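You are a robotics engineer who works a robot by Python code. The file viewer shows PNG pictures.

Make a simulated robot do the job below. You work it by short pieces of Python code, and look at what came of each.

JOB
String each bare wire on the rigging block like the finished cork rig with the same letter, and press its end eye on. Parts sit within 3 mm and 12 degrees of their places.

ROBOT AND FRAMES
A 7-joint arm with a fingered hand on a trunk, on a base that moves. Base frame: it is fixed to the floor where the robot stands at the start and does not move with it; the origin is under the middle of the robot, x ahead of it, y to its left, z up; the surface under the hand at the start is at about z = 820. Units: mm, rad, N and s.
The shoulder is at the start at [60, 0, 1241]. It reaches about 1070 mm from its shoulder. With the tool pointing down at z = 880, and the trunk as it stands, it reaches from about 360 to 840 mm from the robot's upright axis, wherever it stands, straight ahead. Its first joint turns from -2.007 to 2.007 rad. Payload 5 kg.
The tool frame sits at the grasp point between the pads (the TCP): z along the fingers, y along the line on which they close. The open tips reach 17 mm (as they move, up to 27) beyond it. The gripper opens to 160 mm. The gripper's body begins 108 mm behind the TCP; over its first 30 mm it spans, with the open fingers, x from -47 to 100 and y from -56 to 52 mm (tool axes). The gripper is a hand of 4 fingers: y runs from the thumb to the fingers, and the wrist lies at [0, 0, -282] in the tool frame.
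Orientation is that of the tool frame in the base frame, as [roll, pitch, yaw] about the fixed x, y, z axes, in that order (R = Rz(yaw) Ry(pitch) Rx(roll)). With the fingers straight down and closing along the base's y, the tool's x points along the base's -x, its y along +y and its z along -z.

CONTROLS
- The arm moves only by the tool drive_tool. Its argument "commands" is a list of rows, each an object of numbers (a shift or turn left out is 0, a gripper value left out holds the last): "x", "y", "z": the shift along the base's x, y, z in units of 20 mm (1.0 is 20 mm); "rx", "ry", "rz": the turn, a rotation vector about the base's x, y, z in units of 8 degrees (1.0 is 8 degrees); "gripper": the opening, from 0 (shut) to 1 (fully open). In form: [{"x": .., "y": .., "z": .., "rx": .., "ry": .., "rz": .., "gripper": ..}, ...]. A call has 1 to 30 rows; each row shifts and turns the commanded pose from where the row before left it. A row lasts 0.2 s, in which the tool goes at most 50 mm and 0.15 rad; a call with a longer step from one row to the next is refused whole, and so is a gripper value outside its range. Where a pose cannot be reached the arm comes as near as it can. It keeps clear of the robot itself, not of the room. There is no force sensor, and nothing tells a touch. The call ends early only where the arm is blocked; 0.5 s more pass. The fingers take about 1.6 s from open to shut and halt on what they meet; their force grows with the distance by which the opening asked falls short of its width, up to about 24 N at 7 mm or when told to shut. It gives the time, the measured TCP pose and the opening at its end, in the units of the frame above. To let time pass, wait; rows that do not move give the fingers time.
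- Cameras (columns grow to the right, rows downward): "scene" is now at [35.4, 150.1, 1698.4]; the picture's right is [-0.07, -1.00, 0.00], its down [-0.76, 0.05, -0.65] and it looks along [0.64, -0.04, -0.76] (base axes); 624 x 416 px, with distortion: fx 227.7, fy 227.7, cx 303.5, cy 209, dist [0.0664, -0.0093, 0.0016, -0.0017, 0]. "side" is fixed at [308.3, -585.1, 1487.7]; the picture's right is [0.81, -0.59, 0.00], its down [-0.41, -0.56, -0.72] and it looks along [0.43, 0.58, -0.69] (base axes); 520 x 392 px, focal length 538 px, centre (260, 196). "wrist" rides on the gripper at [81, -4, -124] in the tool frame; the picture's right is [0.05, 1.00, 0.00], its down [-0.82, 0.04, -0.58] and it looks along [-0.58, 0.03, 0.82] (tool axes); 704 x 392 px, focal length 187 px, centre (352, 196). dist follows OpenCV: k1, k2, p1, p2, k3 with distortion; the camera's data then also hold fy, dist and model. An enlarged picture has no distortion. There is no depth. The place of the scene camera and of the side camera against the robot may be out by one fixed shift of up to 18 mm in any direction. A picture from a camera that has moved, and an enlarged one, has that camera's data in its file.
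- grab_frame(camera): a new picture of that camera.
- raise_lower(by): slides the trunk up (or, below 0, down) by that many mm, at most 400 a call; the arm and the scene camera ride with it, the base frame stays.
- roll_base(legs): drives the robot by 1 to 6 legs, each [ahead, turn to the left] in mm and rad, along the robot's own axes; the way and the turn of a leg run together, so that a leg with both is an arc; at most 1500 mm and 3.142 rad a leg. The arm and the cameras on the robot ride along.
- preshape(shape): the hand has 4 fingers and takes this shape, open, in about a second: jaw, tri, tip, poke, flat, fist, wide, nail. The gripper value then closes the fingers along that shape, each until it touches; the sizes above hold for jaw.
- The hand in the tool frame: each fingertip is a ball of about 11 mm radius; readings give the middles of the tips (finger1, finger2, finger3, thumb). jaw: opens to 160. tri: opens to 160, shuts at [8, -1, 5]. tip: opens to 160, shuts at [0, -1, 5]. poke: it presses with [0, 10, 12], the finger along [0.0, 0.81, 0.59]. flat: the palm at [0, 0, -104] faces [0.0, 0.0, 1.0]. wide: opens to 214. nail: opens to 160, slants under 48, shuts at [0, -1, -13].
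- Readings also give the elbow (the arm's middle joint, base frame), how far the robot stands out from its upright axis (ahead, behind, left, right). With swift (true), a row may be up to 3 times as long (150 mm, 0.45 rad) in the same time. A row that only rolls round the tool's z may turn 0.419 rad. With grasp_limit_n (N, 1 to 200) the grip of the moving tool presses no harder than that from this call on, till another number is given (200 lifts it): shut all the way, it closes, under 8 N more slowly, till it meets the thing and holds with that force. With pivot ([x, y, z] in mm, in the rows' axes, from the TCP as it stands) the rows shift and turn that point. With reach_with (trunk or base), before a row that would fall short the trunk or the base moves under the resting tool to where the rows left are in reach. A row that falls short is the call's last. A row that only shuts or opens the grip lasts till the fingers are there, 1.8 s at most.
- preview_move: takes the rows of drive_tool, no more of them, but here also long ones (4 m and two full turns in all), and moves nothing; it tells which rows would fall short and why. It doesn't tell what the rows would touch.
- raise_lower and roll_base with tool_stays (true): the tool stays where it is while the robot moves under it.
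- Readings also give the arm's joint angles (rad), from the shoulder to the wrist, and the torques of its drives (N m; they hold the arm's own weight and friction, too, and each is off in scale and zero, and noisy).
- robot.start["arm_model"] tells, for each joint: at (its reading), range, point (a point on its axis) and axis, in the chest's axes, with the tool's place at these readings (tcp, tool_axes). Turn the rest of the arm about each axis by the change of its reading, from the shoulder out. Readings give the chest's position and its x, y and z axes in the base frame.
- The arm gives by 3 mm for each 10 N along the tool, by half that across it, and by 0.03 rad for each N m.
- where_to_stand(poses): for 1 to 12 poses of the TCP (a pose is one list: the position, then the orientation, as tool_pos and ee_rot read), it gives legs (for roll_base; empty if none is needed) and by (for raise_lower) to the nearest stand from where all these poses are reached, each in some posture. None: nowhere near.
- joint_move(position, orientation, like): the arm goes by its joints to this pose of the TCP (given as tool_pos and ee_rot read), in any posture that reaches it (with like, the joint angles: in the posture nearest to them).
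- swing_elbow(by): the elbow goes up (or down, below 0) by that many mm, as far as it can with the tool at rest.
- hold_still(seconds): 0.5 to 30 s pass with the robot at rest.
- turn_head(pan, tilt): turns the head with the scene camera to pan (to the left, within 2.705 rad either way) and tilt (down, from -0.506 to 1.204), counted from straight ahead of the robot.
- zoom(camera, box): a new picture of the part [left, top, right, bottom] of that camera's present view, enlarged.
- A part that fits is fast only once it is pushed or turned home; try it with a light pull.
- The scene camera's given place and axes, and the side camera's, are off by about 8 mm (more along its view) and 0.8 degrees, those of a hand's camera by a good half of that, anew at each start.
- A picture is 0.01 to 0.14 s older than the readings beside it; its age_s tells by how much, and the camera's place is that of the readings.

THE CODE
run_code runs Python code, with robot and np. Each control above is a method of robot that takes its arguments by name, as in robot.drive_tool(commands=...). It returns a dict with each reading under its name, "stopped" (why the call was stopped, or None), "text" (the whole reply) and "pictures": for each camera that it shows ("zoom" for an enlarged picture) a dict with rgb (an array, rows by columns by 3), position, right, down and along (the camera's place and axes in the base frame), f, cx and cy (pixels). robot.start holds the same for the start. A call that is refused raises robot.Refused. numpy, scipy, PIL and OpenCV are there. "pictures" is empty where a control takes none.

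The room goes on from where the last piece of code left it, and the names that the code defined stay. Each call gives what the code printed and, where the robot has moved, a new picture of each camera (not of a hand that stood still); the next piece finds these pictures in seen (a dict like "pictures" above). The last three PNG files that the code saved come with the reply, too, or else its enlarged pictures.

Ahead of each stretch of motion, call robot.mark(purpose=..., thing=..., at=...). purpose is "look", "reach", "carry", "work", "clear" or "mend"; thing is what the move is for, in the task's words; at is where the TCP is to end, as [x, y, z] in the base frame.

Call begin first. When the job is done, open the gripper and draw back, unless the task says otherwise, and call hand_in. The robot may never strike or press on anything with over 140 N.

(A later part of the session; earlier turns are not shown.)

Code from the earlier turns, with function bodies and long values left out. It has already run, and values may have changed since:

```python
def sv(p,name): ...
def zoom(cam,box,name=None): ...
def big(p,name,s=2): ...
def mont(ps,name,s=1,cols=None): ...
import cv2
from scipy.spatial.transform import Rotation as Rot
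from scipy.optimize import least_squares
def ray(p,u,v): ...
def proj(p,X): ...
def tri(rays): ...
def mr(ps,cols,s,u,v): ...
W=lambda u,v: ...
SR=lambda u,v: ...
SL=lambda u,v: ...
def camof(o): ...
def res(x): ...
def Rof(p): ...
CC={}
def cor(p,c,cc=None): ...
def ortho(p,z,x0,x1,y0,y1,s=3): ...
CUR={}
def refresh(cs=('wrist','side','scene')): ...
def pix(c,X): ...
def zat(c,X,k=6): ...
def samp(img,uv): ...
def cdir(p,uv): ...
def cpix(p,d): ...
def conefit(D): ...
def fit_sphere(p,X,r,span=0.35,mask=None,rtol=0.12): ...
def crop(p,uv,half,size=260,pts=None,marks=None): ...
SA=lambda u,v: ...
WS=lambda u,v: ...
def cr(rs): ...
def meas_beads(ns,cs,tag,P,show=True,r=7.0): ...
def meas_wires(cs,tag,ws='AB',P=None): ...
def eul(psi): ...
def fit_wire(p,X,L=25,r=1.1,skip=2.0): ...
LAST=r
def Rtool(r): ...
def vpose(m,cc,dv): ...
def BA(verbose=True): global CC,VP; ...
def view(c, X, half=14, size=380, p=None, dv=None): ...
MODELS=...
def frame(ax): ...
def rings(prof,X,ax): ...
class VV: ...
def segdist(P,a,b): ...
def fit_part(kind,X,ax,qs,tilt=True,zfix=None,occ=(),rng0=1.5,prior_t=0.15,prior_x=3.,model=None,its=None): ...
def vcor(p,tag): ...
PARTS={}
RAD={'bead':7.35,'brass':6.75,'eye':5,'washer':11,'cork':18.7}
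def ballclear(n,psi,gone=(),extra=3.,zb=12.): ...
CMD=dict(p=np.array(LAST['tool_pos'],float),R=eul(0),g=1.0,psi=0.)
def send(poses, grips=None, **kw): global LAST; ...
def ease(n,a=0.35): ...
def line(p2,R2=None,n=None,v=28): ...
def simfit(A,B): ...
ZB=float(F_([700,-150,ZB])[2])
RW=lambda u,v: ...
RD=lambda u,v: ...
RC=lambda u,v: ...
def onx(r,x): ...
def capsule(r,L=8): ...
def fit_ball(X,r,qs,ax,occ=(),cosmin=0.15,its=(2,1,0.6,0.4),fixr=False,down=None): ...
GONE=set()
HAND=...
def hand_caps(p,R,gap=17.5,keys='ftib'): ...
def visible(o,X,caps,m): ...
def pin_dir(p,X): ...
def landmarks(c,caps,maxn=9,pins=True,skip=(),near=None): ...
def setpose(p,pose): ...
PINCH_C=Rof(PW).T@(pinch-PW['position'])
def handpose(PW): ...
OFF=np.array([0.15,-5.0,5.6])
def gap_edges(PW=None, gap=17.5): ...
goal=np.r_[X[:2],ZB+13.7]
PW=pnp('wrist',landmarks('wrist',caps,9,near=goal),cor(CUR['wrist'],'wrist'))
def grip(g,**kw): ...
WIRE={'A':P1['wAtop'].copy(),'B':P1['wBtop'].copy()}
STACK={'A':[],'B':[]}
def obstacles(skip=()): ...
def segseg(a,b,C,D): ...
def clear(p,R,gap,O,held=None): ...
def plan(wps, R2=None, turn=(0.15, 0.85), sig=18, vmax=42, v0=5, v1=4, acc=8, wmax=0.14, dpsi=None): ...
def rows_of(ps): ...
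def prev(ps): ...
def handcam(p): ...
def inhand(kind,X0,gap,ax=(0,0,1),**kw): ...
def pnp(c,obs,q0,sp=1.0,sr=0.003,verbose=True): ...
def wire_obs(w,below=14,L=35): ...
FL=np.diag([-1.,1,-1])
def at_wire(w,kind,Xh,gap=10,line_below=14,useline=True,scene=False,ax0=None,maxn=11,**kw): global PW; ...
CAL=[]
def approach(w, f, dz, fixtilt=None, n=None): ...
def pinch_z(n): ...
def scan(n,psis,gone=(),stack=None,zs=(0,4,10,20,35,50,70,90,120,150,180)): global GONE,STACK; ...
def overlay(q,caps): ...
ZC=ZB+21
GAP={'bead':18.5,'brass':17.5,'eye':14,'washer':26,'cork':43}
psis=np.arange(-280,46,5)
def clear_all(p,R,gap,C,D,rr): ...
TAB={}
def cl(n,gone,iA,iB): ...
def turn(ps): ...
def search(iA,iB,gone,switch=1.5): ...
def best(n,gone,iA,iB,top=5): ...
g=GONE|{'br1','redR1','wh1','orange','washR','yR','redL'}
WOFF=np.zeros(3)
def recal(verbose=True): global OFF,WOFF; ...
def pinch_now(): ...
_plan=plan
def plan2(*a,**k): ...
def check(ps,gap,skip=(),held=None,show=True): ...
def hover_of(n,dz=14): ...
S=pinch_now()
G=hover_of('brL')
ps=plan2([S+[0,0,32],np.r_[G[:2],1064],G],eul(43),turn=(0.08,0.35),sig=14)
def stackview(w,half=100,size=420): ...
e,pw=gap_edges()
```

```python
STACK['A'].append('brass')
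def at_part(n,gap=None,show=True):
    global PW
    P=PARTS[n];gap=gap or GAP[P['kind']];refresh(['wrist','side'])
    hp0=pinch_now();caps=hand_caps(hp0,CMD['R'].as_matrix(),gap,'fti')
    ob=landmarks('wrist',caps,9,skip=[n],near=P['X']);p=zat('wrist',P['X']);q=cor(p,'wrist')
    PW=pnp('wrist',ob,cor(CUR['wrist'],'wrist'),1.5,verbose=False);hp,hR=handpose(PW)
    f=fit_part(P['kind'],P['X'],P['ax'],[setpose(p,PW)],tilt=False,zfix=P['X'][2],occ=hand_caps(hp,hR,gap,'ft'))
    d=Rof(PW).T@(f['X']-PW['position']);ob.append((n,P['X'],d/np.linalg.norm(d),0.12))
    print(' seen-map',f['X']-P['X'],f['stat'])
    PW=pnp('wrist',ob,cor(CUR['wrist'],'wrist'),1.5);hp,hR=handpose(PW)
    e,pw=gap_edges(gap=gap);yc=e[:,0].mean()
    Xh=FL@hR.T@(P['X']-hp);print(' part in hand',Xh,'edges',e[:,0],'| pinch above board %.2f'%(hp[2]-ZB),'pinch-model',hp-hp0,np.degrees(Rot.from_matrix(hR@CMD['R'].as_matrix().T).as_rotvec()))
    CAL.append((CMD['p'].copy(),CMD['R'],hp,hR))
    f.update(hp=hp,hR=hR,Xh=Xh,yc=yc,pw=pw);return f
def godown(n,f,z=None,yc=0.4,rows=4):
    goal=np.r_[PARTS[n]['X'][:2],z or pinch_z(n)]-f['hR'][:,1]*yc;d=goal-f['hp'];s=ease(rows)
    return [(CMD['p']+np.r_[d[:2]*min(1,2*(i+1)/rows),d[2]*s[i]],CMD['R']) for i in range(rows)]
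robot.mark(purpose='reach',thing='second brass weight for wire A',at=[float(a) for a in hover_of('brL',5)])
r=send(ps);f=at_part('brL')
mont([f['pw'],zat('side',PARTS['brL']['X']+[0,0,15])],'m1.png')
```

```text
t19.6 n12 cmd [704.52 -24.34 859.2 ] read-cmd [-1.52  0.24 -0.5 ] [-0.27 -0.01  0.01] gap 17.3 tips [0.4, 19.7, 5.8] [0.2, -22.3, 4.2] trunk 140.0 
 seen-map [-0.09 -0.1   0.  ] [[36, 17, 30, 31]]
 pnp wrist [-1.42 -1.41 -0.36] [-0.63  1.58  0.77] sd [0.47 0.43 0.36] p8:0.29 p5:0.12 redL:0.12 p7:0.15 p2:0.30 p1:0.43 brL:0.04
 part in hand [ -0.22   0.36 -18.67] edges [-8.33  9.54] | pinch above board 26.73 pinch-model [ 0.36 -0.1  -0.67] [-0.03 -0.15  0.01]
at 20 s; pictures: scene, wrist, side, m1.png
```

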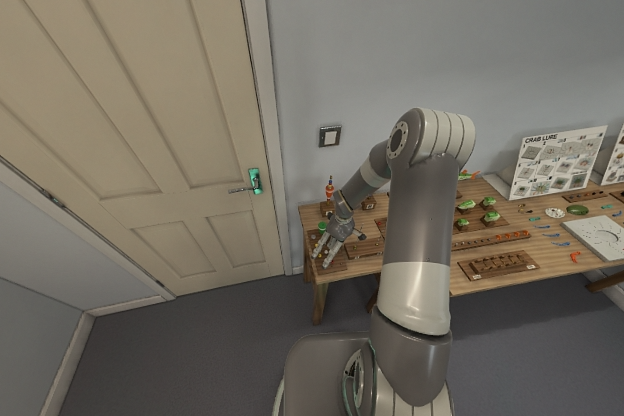

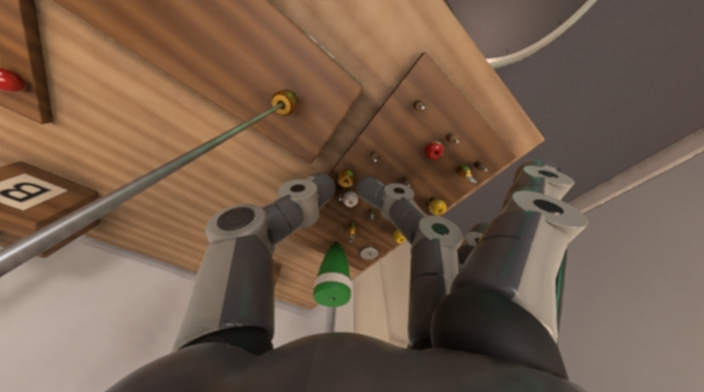

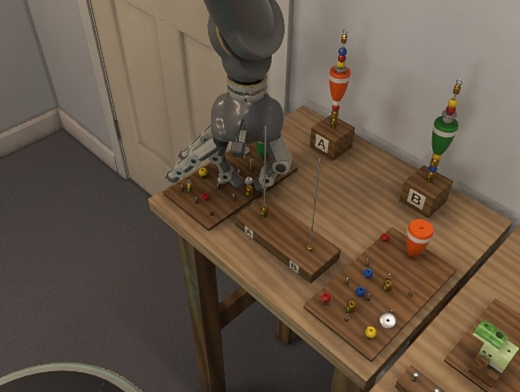

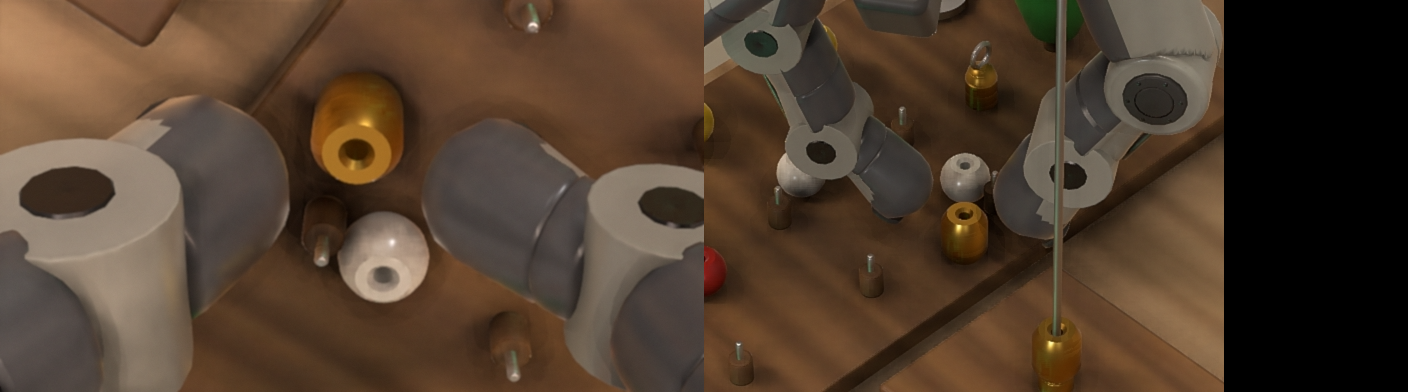

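```python
def take(n,f,z=None,force=5,yc=0.7,Xh=None):
    P=PARTS[n];ps=godown(n,f,z,yc)
    r=send(ps)
    r=grip(0,grasp_limit_n=force);refresh(['wrist'])
    X0=Xh if Xh is not None else [0,yc,P['X'][2]-(z or pinch_z(n))]
    g=inhand(P['kind'],X0,max(r['finger_gap'],6),prior_x=0.7);return g
g=take('brL',f,z=ZB+13.7)
mont(g['ims']+[view('side',PARTS['brL']['X']+[0,0,4],25,240)],'m1.png',1.4)
```

```text
t20.7 n4 cmd [704.64 -24.75 846.17] read-cmd [-1.34 -0.15  1.53] [-0.27 -0.01  0.01] gap 17.4 tips [0.4, 19.7, 5.8] [0.2, -22.3, 4.2] trunk 140.0 
t21.8 n1 cmd [704.64 -24.75 846.17] read-cmd [-1.14 -0.55  1.23] [-0.27 -0.01  0.01] gap 9.8 tips [-0.4, 15.4, 7.0] [-0.5, -17.5, 3.4] trunk 140.0 
 in hand [-0.14  1.18 -5.24] [ 0.95 -1.85] [[30, 15, 21, 32]]
at 22 s; pictures: scene, wrist, side, m1.png
```

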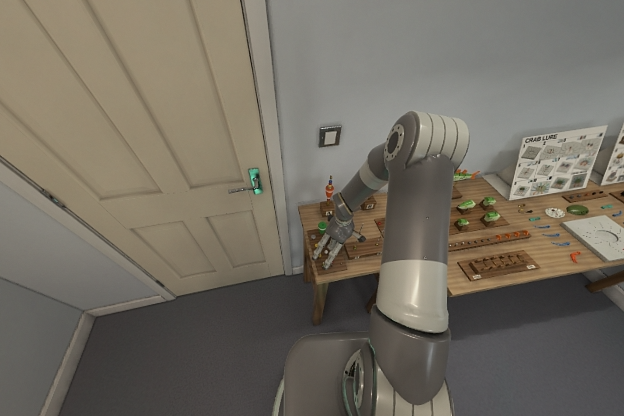

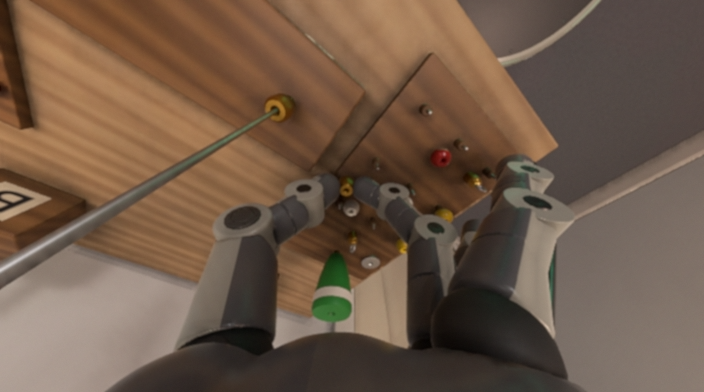

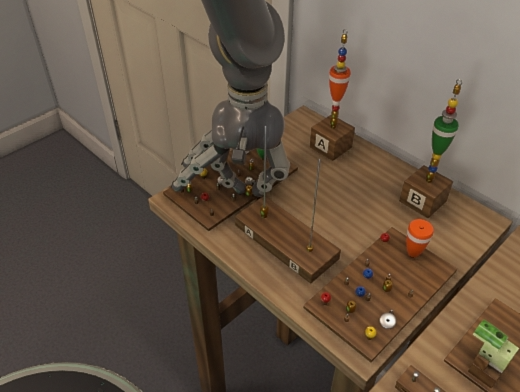

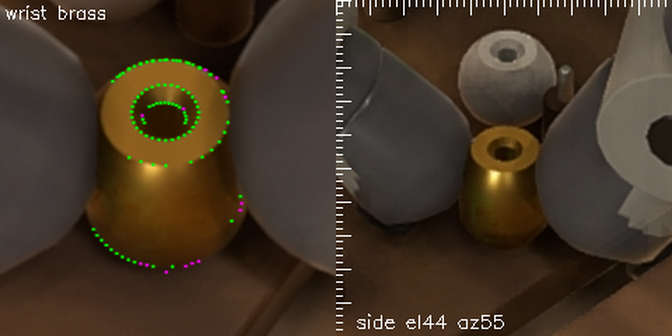

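```python
HB={'bead':6.05,'brass':8,'washer':2.5,'eye':4.5,'cork':50}
def carry_plan(n,w,psi,g,mid=None,turn=(0.6,0.95),gapz=7,up=None,dpsi=None,tiltR=None,**kw):
    k=PARTS[n]['kind'];S=pinch_now();R2=eul(psi) if tiltR is None else tiltR;off=R2.apply(FL@(g['X']-g['ax']*HB[k]))
    G=WIRE[w]+[0,0,1.1+gapz]-off;zc=max(G[2]+18,1062)
    u=(S-G)[:2];u/=np.linalg.norm(u)
    wps=(mid if mid is not None else [np.r_[S[:2],up or zc-4]])+[np.r_[G[:2]+u*14,zc+2],G]
    ps=plan2(wps,R2,turn=turn,dpsi=dpsi,**kw)
    held=(-g['X'][2]-HB[k]+RAD[k]*0.7,-g['X'][2],RAD[k]) if k!='cork' else (10,40,15)
    c=check(ps,max(2*RAD[k]-3,7),[n],held=held);return ps,c
def carry(n,w,ps,g,name,**kw):
    GONE.add(n);robot.mark(purpose='carry',thing='%s onto wire %s'%(name,w),at=[float(a) for a in ps[-1][0]-[0,0,15]])
    for i in range(0,len(ps),30): r=send(ps[i:i+30])
    refresh(['wrist','side']);f=at_wire(w,PARTS[n]['kind'],g['X'],ax0=g['ax'],gap=max(r['finger_gap'],6),**kw);mont(f['ims'],'m1.png',1.3);return f
ps,c=carry_plan('brL','A',25,g)
if min(c[2:-1])[0]>7: f=carry('brL','A',ps,g,'second brass weight')
```

```text
12 rows; clearance 7i/eye1 11i/eye1 15b 16b 27b 46t 47t 47t 33t 24t 14h 8h/wireA
t24.7 n12 cmd [ 685.75  -96.27 1052.07] read-cmd [-1.45  0.17 -0.87] [-0.08 -0.04 -0.04] gap 9.1 tips [-0.4, 15.4, 7.0] [-0.5, -17.5, 3.4] trunk 140.0 
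 pnp wrist [-2.51 -0.82  0.78] [-0.05  0.23 -1.44] sd [0.2  0.14 0.11] sAblue:0.05 sAred:0.08 redR1:0.08 redL:0.06 wh2:0.04 wh1:0.04 yL1:0.03 bl1:0.01 bl2:0.07 yL2:0.03 yR:0.06 LA0:0.06 LA1:0.12
 bottom-wiretop [0.75 0.31 5.57] tilt [ 1.29 -0.54] | in hand [ 0.48  1.18 -6.32] [ 1.28 -1.13] [[34, 21, 18, 30], [34, 18, 9, 17]] | pinch-model [ 0.09  0.14 -0.35] [ 0.05 -0.34 -0.24]
at 25 s; pictures: scene, wrist, side, m1.png
```

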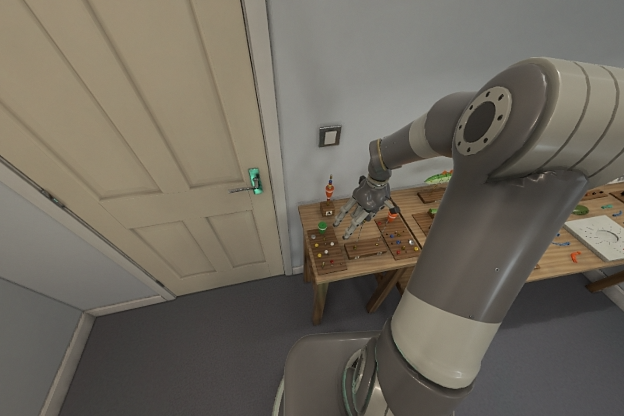

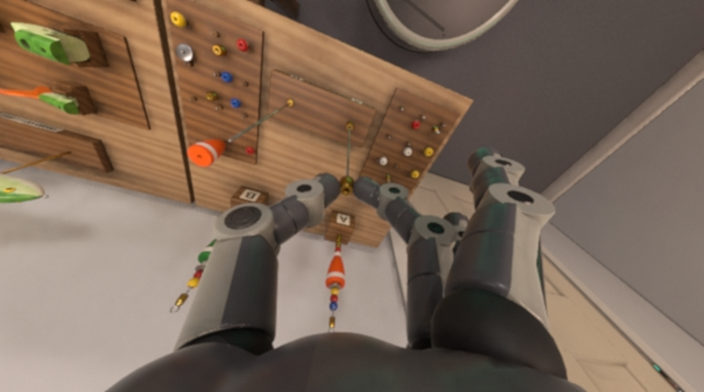

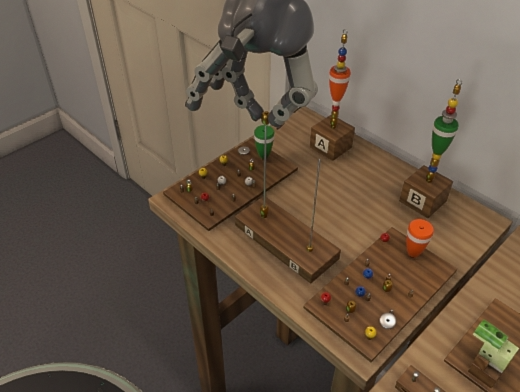

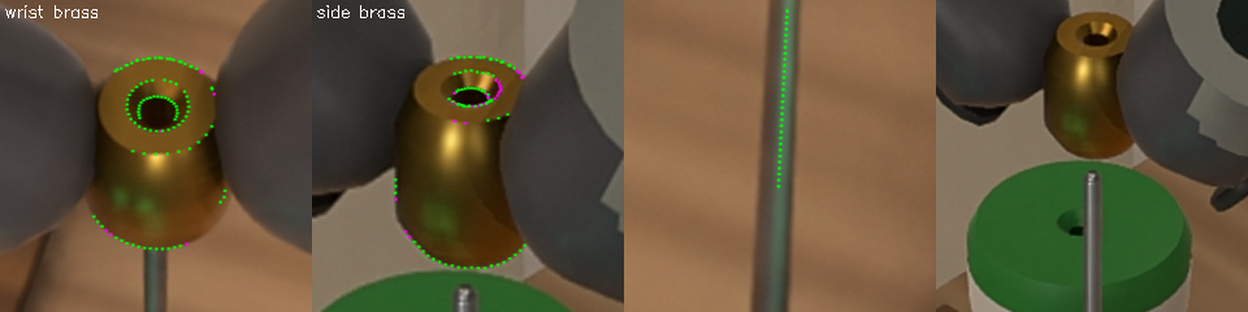

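```python
print(LAST['fingertips'])
f=at_wire('A','brass',f['Xh']+[-0.4,0,0.4],ax0=f['axh'],gap=9)
def thread(w,kind,f,depth,**kw):
    Xh=f['Xh'].copy();axh=f['axh'].copy()
    r=send(approach(w,f,-depth,**kw));refresh(['wrist','side'])
    f2=at_wire(w,kind,Xh,ax0=axh,gap=max(r['finger_gap'],6),line_below=depth+14,prior_x=1.5);mont(f2['ims'],'m1.png',1.3);return f2
if np.linalg.norm((f['B']-WIRE['A'])[:2])<1.2: f2=thread('A','brass',f,9)
```

```text
[[30.4, 100.1, 1.7], [-0.4, 15.4, 7.0], [-30.0, 100.9, 1.6], [-0.5, -17.5, 3.4]]
 pnp wrist [-2.49 -0.81  0.79] [-0.07  0.28 -1.47] sd [0.2  0.14 0.11] sAblue:0.05 sAred:0.08 redR1:0.08 redL:0.06 wh2:0.04 wh1:0.03 yL1:0.03 bl1:0.02 bl2:0.06 yL2:0.01 yR:0.05 LA0:0.06 LA1:0.12
 bottom-wiretop [0.76 0.28 5.56] tilt [ 1.28 -0.45] | in hand [ 0.47  1.16 -6.33] [ 1.3  -1.04] [[35, 19, 18, 30], [35, 16, 10, 16]] | pinch-model [ 0.1   0.14 -0.35] [ 0.05 -0.33 -0.24]
t26.2 n6 cmd [ 684.94  -96.53 1037.51] read-cmd [-1.54 -0.67  0.89] [-0.13  0.07  0.07] gap 9.5 tips [-0.4, 15.4, 7.0] [-0.5, -17.5, 3.4] trunk 140.0 
 pnp wrist [-2.03 -0.57  0.55] [ 0.46 -0.91  0.42] sd [0.19 0.14 0.11] sAblue:0.05 redR1:0.09 redL:0.05 sAred:0.08 wh2:0.03 wh1:0.04 yL1:0.04 bl1:0.02 bl2:0.05 yL2:0.02 yR:0.07 LA0:0.05 LA1:0.15
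 bottom-wiretop [-0.19 -0.64 -7.59] tilt [ 1.45 -0.08] | in hand [-0.07  1.15 -5.46] [ 1.56 -0.81] [[30, 18, 21, 31], [36, 26, 14, 22]] | pinch-model [ 0.48 -0.22  0.2 ] [-0.  -0.3 -0.2]
at 26 s; pictures: scene, wrist, side, m1.png
```

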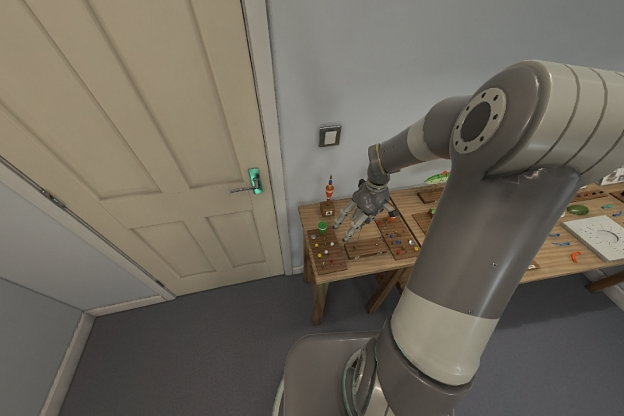

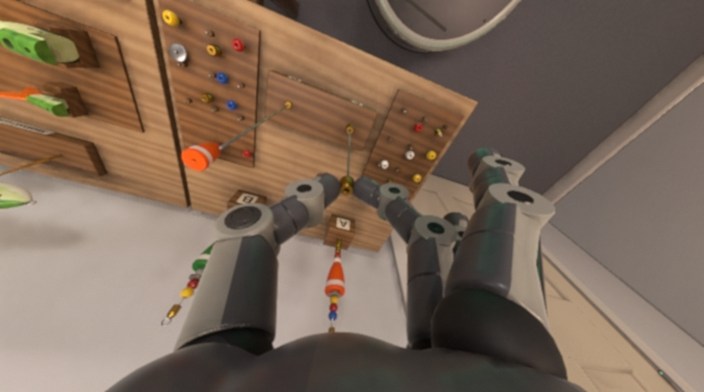

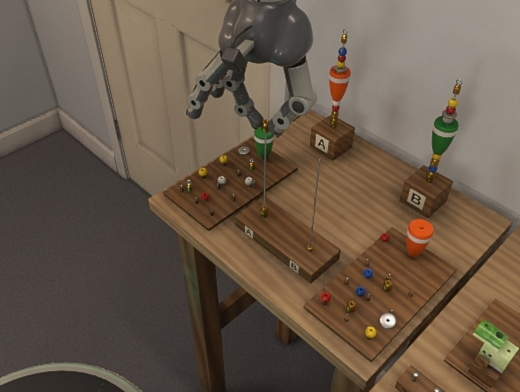

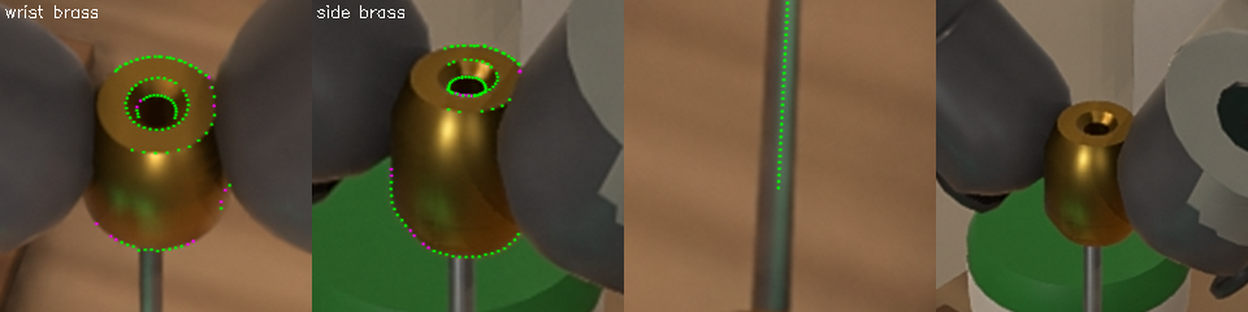

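```python
def detail(n,gone,iA,iB,lo,hi):
    for j in np.where((psis>=lo)&(psis<=hi))[0]:
        l=sorted((round(float(v[j]),1),str(kk)) for kk,v in TAB[n].items() if kk not in gone and not(kk=='corkA' and iA<5) and not(kk=='corkB' and iB<5))[:3]
        print(n,psis[j],l)
detail('redR1',GONE,2,0,-140,-70)
best('redR1',GONE,2,0)
hp,hR=f2['hp'],f2['hR']
a=cor(zat('side',hp+hR@[70,0,-135],5),'side');b=cor(zat('scene',hp+hR@[30,0,-150],8),'scene')
def box(q,lo,hi,im=None):
    im=q['rgb'].copy() if im is None else im;C=np.array([[x,y,z] for x in(lo[0],hi[0]) for y in(lo[1],hi[1]) for z in(lo[2],hi[2])]);uv=proj(q,hp+C@hR.T).astype(int)
    for i in range(8):
        for j in range(i):
            if bin(i^j).count('1')==1: cv2.line(im,tuple(uv[i].tolist()),tuple(uv[j].tolist()),(0,255,0),1)
    return im
mont([box(a,[72,-14,-152],[100,12,-122]),box(b,[-62,-14,-205],[-35,14,-165],box(b,[72,-14,-152],[100,12,-122]))],'m1.png',1.2)
```

```text
redR1 -140 [(-2.4, 'br1'), (8.3, 'static'), (13.5, 'washR')]
redR1 -135 [(-1.7, 'br1'), (5.9, 'static'), (9.2, 'br2')]
redR1 -130 [(-0.6, 'br1'), (2.6, 'static'), (5.2, 'br2')]
redR1 -125 [(-5.0, 'static'), (0.9, 'br1'), (4.6, 'br2')]
redR1 -120 [(-12.5, 'static'), (2.7, 'br1'), (7.6, 'br2')]
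redR1 -115 [(-19.2, 'static'), (4.5, 'br1'), (10.7, 'bl1')]
redR1 -110 [(-17.1, 'static'), (6.4, 'br1'), (10.4, 'bl1')]
redR1 -105 [(-9.8, 'static'), (8.3, 'br1'), (9.4, 'br2')]
redR1 -100 [(-2.3, 'static'), (5.3, 'br2'), (10.2, 'br1')]
redR1 -95 [(4.5, 'br2'), (5.2, 'static'), (12.0, 'br1')]
redR1 -90 [(2.2, 'static'), (7.4, 'br2'), (13.7, 'br1')]
redR1 -85 [(3.3, 'static'), (12.5, 'orange'), (12.9, 'br2')]
redR1 -80 [(8.3, 'static'), (11.7, 'orange'), (17.1, 'br1')]
redR1 -75 [(8.8, 'static'), (14.4, 'orange'), (17.1, 'bl2')]
redR1 -70 [(8.1, 'static'), (18.4, 'bl2'), (20.0, 'orange')]
redR1 [(-235, 17.0, 'static'), (-250, 13.7, 'static'), (-265, 12.8, 'static'), (-220, 10.0, 'static'), (-75, 8.8, 'static')]
at 26 s; pictures: m1.png
```

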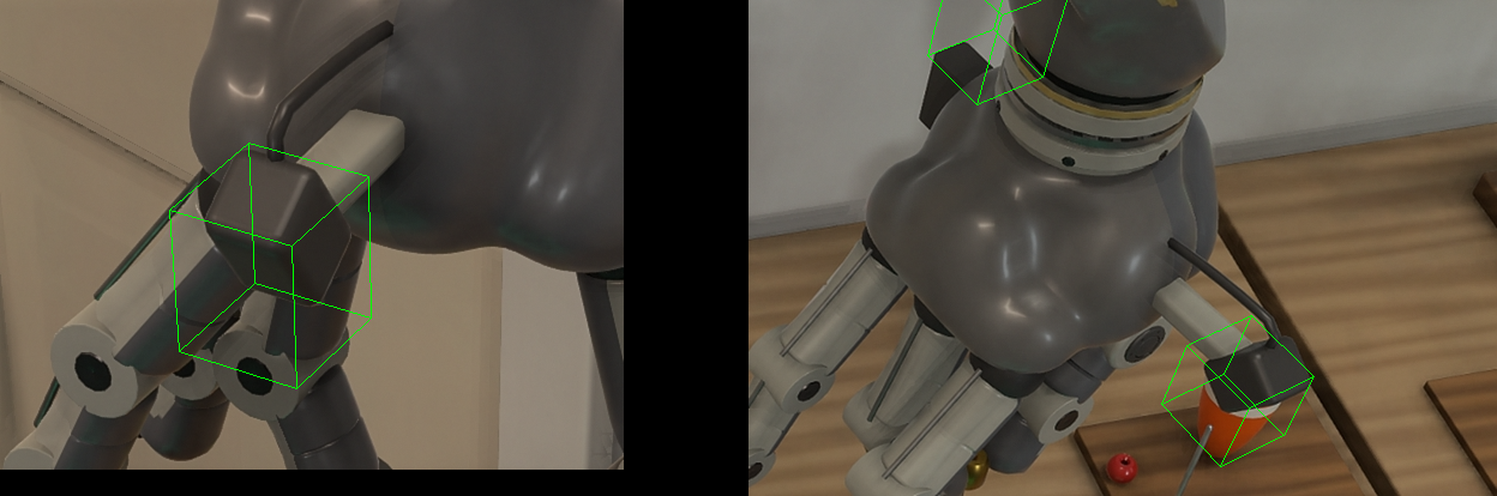

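```python
HAND['b'][-2]=([50,1,-148],[88,1,-138],16);HAND['b'][-1]=([-46,0,-150],[-46,0,-185],17)
recal()
def reach_plan(n,psi,turn=(0.06,0.5),zc=1064,mid=None,dz=14,dpsi=None,R2=None,G=None,**kw):
    S=pinch_now();G=hover_of(n,dz) if G is None else G
    ps=plan2([np.r_[S[:2],max(zc,S[2]+15)]]+(mid if mid is not None else [np.r_[G[:2],zc]])+[G],eul(psi) if R2 is None else R2,turn=turn,dpsi=dpsi,**{'sig':14,**kw})
    c=check(ps,GAP[PARTS[n]['kind']]);return ps,c
def release(w,kind,gap,name):
    robot.mark(purpose='clear',thing='%s on wire %s'%(name,w),at=[float(a) for a in CMD['p']+[0,0,30]])
    r=grip(gap/160);STACK[w].append(kind);refresh(['side'])
def reach(n,ps,name,grips=None):
    robot.mark(purpose='reach',thing=name,at=[float(a) for a in ps[-1][0]-[0,0,14]])
    for i in range(0,len(ps),30): r=send(ps[i:i+30],None if grips is None else grips[i:i+30])
    return at_part(n)
ps,c=reach_plan('redR1',-77,turn=(0.07,0.52));prev(ps)
if min(c[1:-1])[0]>9:
    release('A','brass',GAP['bead'],'second brass weight');sv_=stackview('A',size=392)
    f=reach('redR1',ps,'red bead for wire A')
    mont([f['pw'],zat('side',PARTS['redR1']['X']+[0,0,15]),sv_],'m1.png',0.8)
```

```text
OFF [-0.1  -0.93  4.9 ] WOFF [-0.47 -3.74  0.06] rms [0.21 0.16 0.38]
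23 rows; clearance 9f/wireA 14f 22f 28f 34f 34t 33t 34t 35f 31f 29f 30f 33f 40f 49f 59f 45i 29i 26i 26i 18i 11f/redR1 6f/redR1
every row is in reach
t27.5 n1 cmd [ 684.94  -96.53 1037.51] read-cmd [-1.54 -0.67  1.19] [-0.08 -0.04 -0.04] gap 16.5 tips [0.7, 20.2, 6.8] [0.6, -21.7, 5.4] trunk 140.0 
t32.6 n23 cmd [ 662.01 -276.14  860.91] read-cmd [-1.11  0.64  0.79] [ 0.1  -0.19  0.02] gap 16.9 tips [0.7, 20.2, 6.8] [0.6, -21.7, 5.4] trunk 140.0 
 seen-map [-0.33  0.06 -0.  ] [[70, 21]]
 pnp wrist [ 3.87 -1.    0.29] [-1.55  0.14  1.39] sd [0.45 0.34 0.54] yR:0.04 p14:0.43 p15:0.34 redR1:0.10
 part in hand [  0.4   -1.09 -15.15] edges [-9.07  9.84] | pinch above board 29.12 pinch-model [0.92 0.73 0.15] [-0.35 -0.19  0.01]
at 33 s; pictures: scene, wrist, side, m1.png
```

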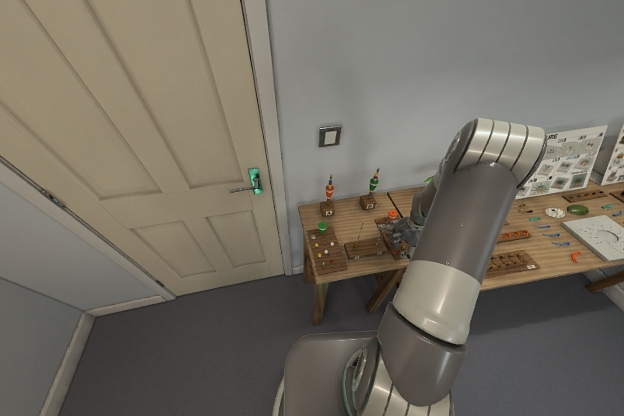

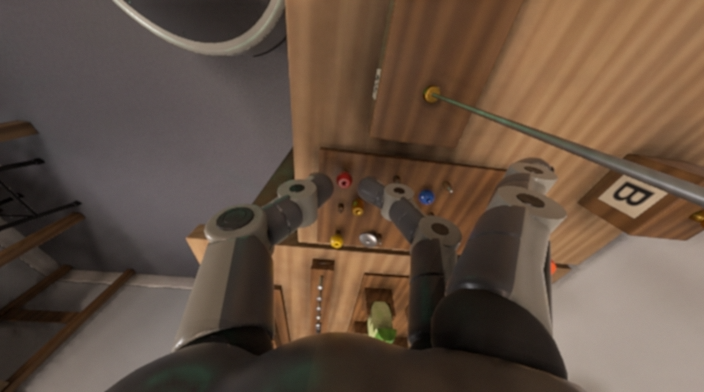

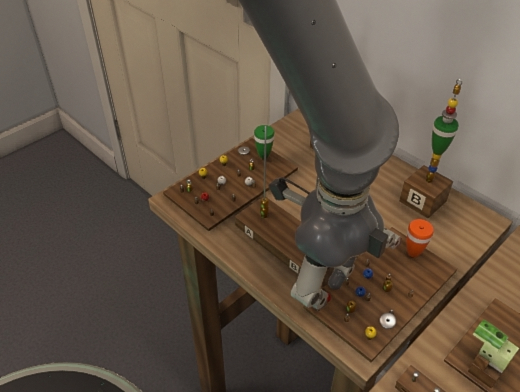

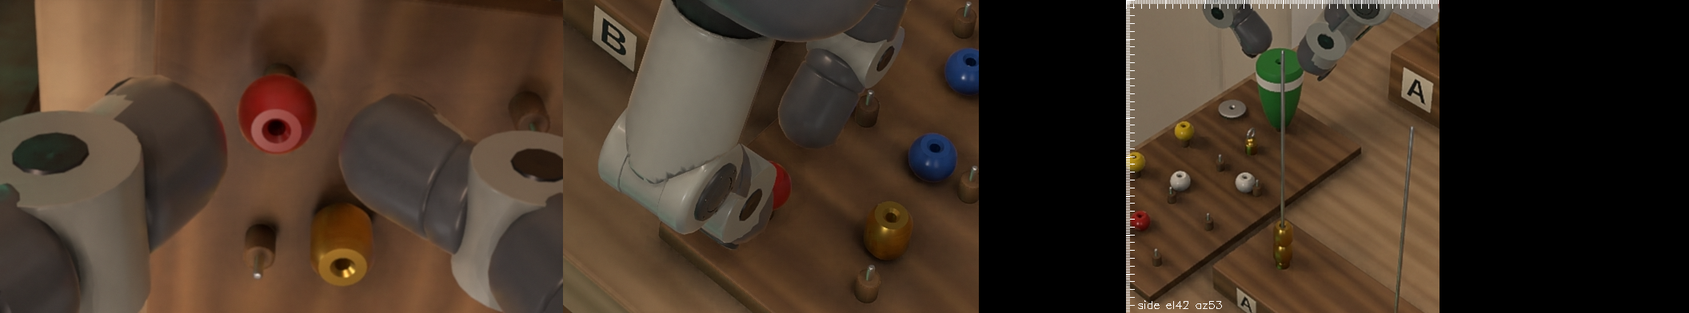

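```python
def cor(p,c,cc=None):
    cc=CC[c] if cc is None else cc
    R=Rof(p);q=dict(p);R2=R@Rot.from_rotvec(cc[3:]).as_matrix()
    q['position']=np.array(p['position'],float)+R@cc[:3] if c!='wrist' else pinch_now()-R2@PINCH_C
    q['right'],q['down'],q['along']=R2.T
    return q
f=at_part('redR1');CAL.pop(-2)
g=take('redR1',f,z=ZB+14.6)
mont(g['ims']+[cv2.resize(g['p']['rgb'],(431,240))],'m1.png',1.4)
```

```text
seen-map [-0.1   0.17 -0.  ] [[71, 21]]
 pnp wrist [0.95 0.87 0.48] [-0.02  0.74  1.11] sd [0.44 0.34 0.53] p10:0.48 yR:0.06 p14:0.32 p15:0.15 redR1:0.05
 part in hand [  0.57  -1.15 -15.47] edges [-9.06  9.83] | pinch above board 29.43 pinch-model [0.94 0.89 0.47] [-0.27 -0.16 -0.01]
t33.7 n4 cmd [ 660.39 -277.18  846.08] read-cmd [-1.19 -0.52 -0.08] [ 0.1  -0.19  0.02] gap 17.1 tips [0.7, 20.2, 6.8] [0.6, -21.7, 5.4] trunk 140.0 
t34.4 n1 cmd [ 660.39 -277.18  846.08] read-cmd [-1.59 -0.62 -0.08] [ 0.1  -0.19 -0.04] gap 13.0 tips [0.4, 16.0, 6.3] [0.6, -21.7, 5.4] trunk 140.0 
 in hand [-0.8   1.09 -1.19] [-1.2  -3.13] [[49, 14]]
at 35 s; pictures: scene, wrist, side, m1.png
```

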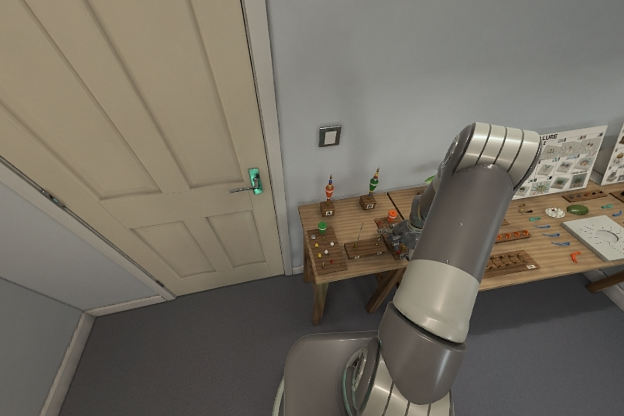

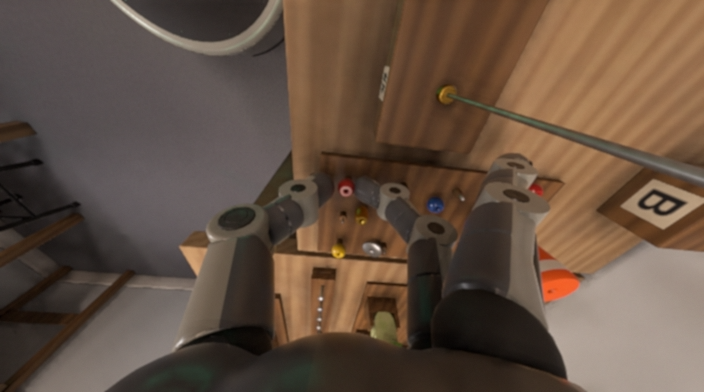

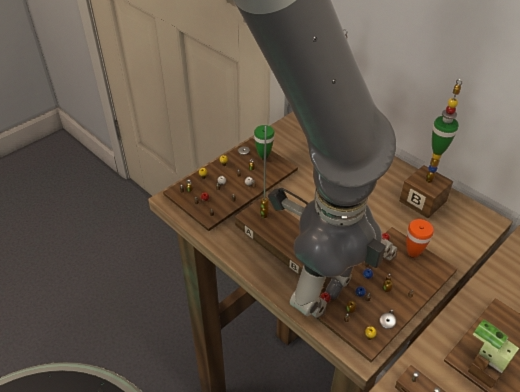

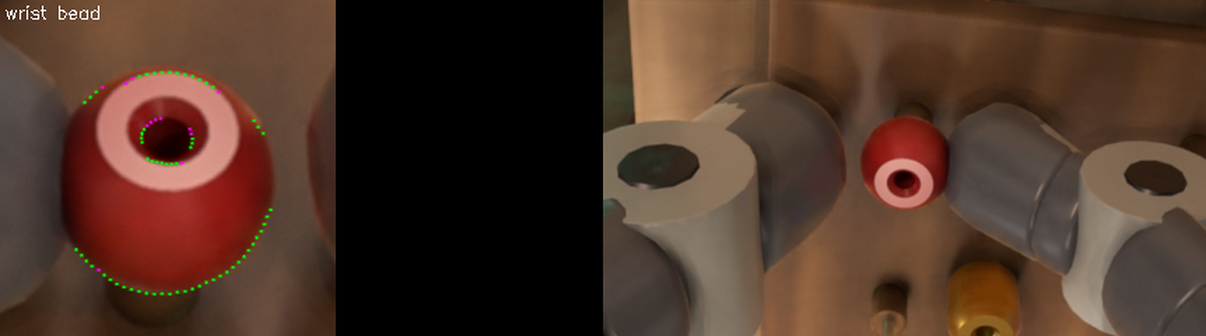

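```python
refresh(['wrist']);g=inhand('bead',g['X'],12,prior_x=0.7)
mont(g['ims']+[cv2.resize(g['p']['rgb'],(431,240))],'m1.png',1.4);print(LAST['text'])
```

```text
in hand [-0.81  1.07 -1.18] [-1.39 -3.83] [[43, 14]]
time: 34.4
tool_pos: [658.8, -277.8, 846.0]
ee_rot: [3.138, -0.001, 1.797]
finger_gap: 13.0
shape: tip
fingertips: [[30.4, 120.6, -10.8], [0.4, 16.0, 6.3], [-30.0, 121.9, -14.6], [0.6, -21.7, 5.4]]
joint angles: [0.529, 0.857, -0.033, 1.829, -0.072, 0.527, -0.965]
joint torques: [1.34, -19.6, 1.23, -4.98, 0.08, -0.02, -0.06]
elbow: [483.9, -162.7, 1466.6]
joints allow a turn about the tool's z of: [5.061, -2.793]
trunk travel left (down, up): [-850.0, 140.0]
robot x, y, heading: [152.4, 1.5, 0.0]
stands out: [652.0, 302.0, 345.0, 345.0]
chest position: [150.2, -0.4, 1240.3]
chest axes: [[1.0, -0.0001, -0.0001], [0.0001, 1.0, 0.0001], [0.0001, -0.0001, 1.0]]
head pan, tilt: [-0.068, 0.869]
at 37 s; pictures: m1.png
```

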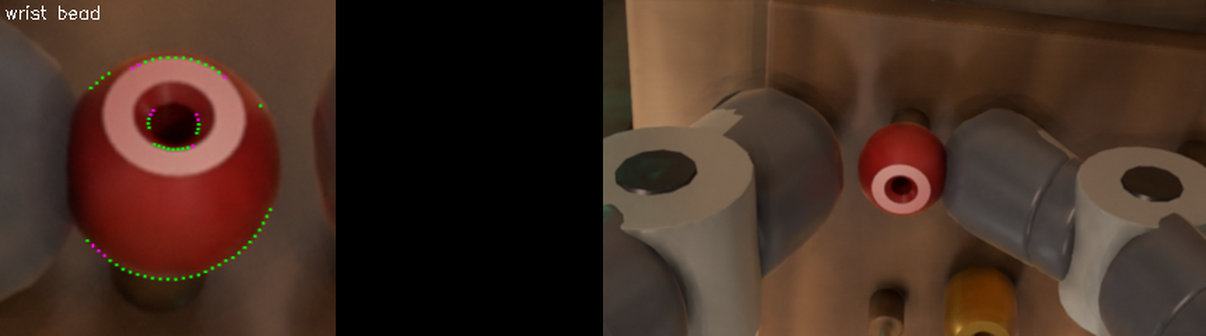

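```python
f=at_part('redR1',gap=16);CAL.pop()
hp,hR=f['hp'],f['hR'];c0=hp+hR@[0,-22,8]
ps_=zat('side',c0);pc_=zat('scene',c0)
mont([view('side',c0,25,500,p=ps_),view('scene',c0,40,500,p=pc_),view('wrist',c0,25,500,p=zat('wrist',c0))],'m1.png')
```

```text
seen-map [-0.81  0.28 -0.  ] [[65, 11]]
 pnp wrist [0.87 0.09 0.61] [-0.81  0.93 -3.34] sd [0.49 0.41 0.7 ] br1:0.15 p10:0.48 yR:0.14 p14:0.53 redR1:0.44
 part in hand [-0.84  1.37 -0.82] edges [-8.92  7.97] | pinch above board 14.79 pinch-model [ 0.47 -0.07  0.66] [-0.31 -0.04 -0.36]
at 40 s; pictures: m1.png
```

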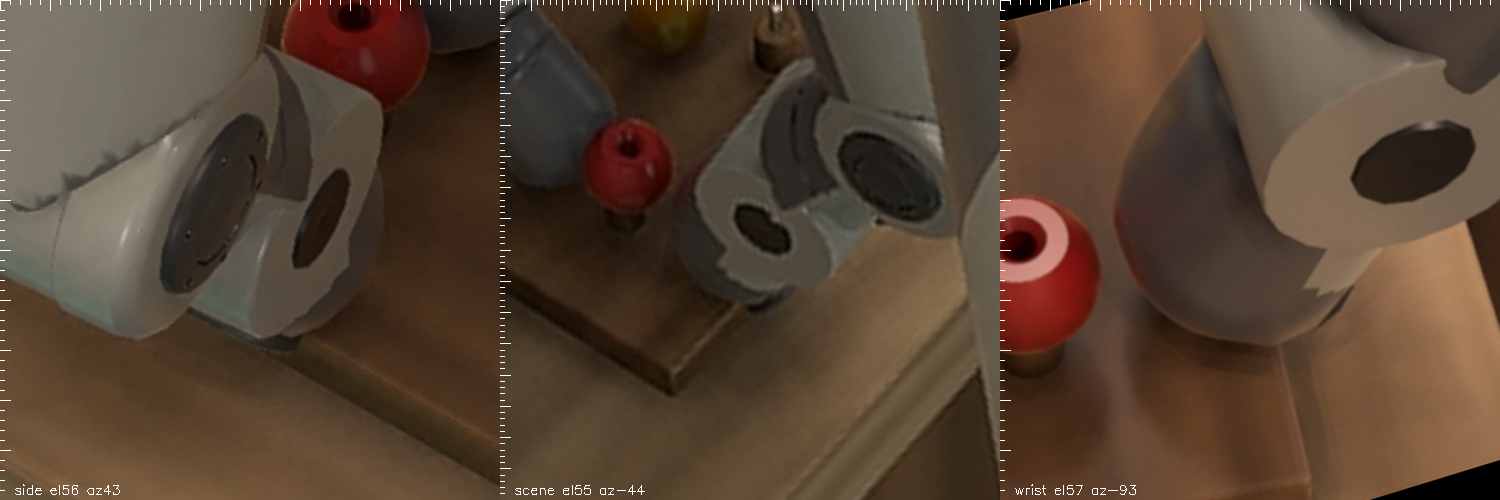

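```python
robot.mark(purpose='mend',thing='red bead for wire A',at=[float(a) for a in CMD['p']+[0,0,2]])
d=hR@FL@np.array([-0.5,0.3,0])+[0,0,2.2];p0=CMD['p'].copy()
r=send([(p0,CMD['R']),(p0+d*0.6,CMD['R']),(p0+d,CMD['R'])],[18.5/160]*3)
r=grip(0,grasp_limit_n=5);refresh(['wrist']);g=inhand('bead',[0,0.8,-3],max(r['finger_gap'],6),prior_x=0.7)
mont(g['ims']+[cv2.resize(g['p']['rgb'],(431,240))],'m1.png',1.4)
```

```text
t41.5 n3 cmd [ 660.57 -276.63  848.28] read-cmd [-0.77 -0.07  0.62] [ 0.1  -0.19  0.02] gap 19.8 tips [0.3, 19.8, 5.7] [-0.5, -21.4, 3.4] trunk 140.0 
t42.4 n1 cmd [ 660.57 -276.63  848.28] read-cmd [-0.87  0.03  0.72] [ 0.1  -0.19  0.02] gap 12.1 tips [0.2, 15.3, 6.0] [0.4, -18.0, 4.0] trunk 140.0 
 in hand [ 0.09  0.46 -2.72] [ 3.17 -0.64] [[36, 22]]
at 42 s; pictures: scene, wrist, side, m1.png
```

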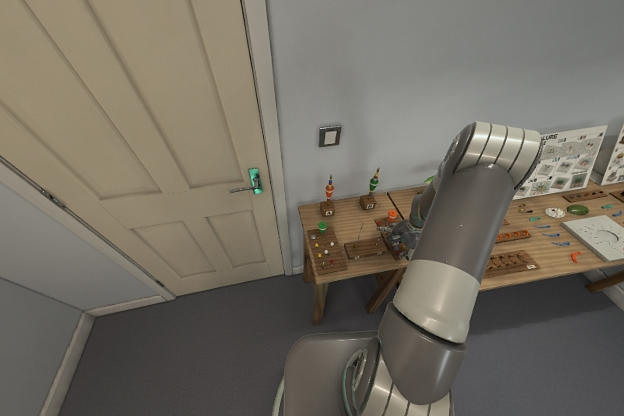

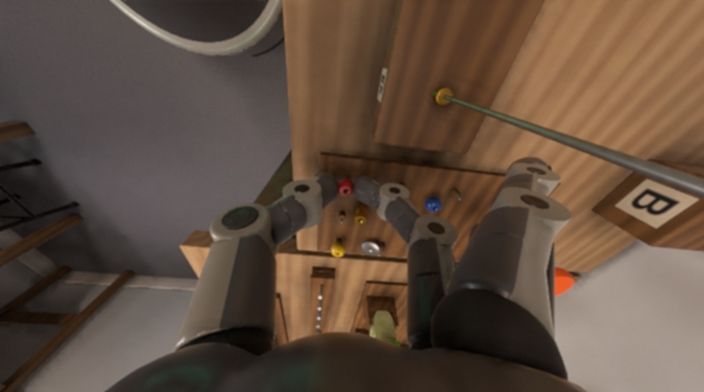

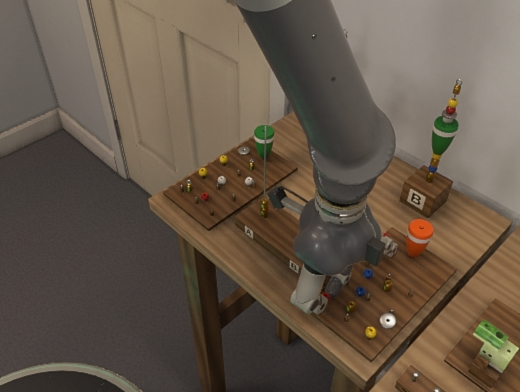

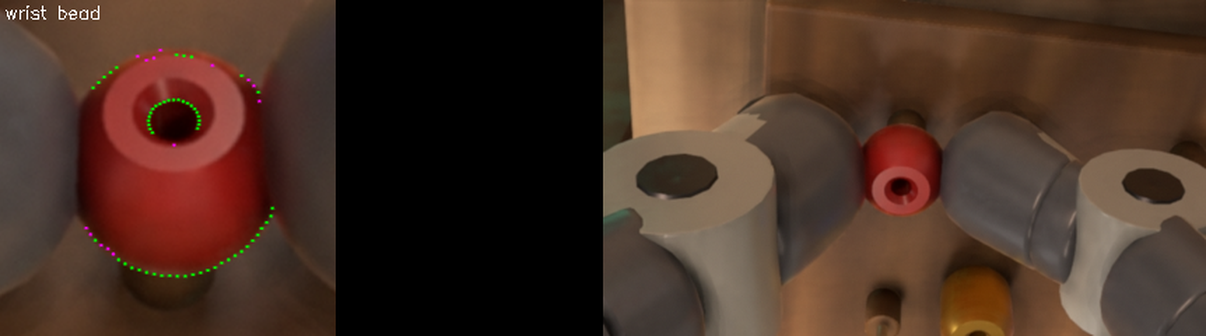

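```python
MODELS['bead']=dict(sil=[(np.sqrt(7.45**2-(z*0.975)**2)-0.05,z) for z in np.linspace(-6.05,6.05,25)],circ=[(1.65,5.0),(2.65,6.05),(4.55,6.05)],H=12.1)
g=inhand('bead',g['X'],12,prior_x=0.7)
ps,c=carry_plan('redR1','A',-120,g,turn=(0.5,0.93),v0=3);prev(ps)
if min(c[2:-1])[0]>7: f=carry('redR1','A',ps,g,'red bead')
```

```text
in hand [ 0.26  0.39 -2.75] [0.44 0.23] [[51, 22, 32, 27]]
16 rows; clearance 15f 18i 18i 22i 27i 27i 39i 56i 40f 27f 25f 27f 38t 24t 12h/wireA 6h/wireA
every row is in reach
t46.1 n16 cmd [ 685.89  -95.89 1047.78] read-cmd [-2.19 -0.31 -0.18] [ 0.22 -0.09 -0.07] gap 12.1 tips [0.2, 15.3, 6.0] [0.4, -18.0, 4.0] trunk 140.0 
 pnp wrist [ 1.92 -0.39  0.74] [ 1.32  1.69 -0.13] sd [0.47 0.64 0.24] wh2:0.06 wh1:0.03 yL1:0.11 redL:0.24 redR2:0.01 LA0:0.06 LA1:0.34
 bottom-wiretop [ 1.52 -0.3   7.84] tilt [ 1.29 -0.43] | in hand [ 0.33  0.41 -2.63] [-0.17  1.14] [[43, 29, 27, 26], [35, 26, 24, 28]] | pinch-model [ 1.69 -0.21  0.72] [ 0.01  0.22 -0.08]
at 46 s; pictures: scene, wrist, side, m1.png
```

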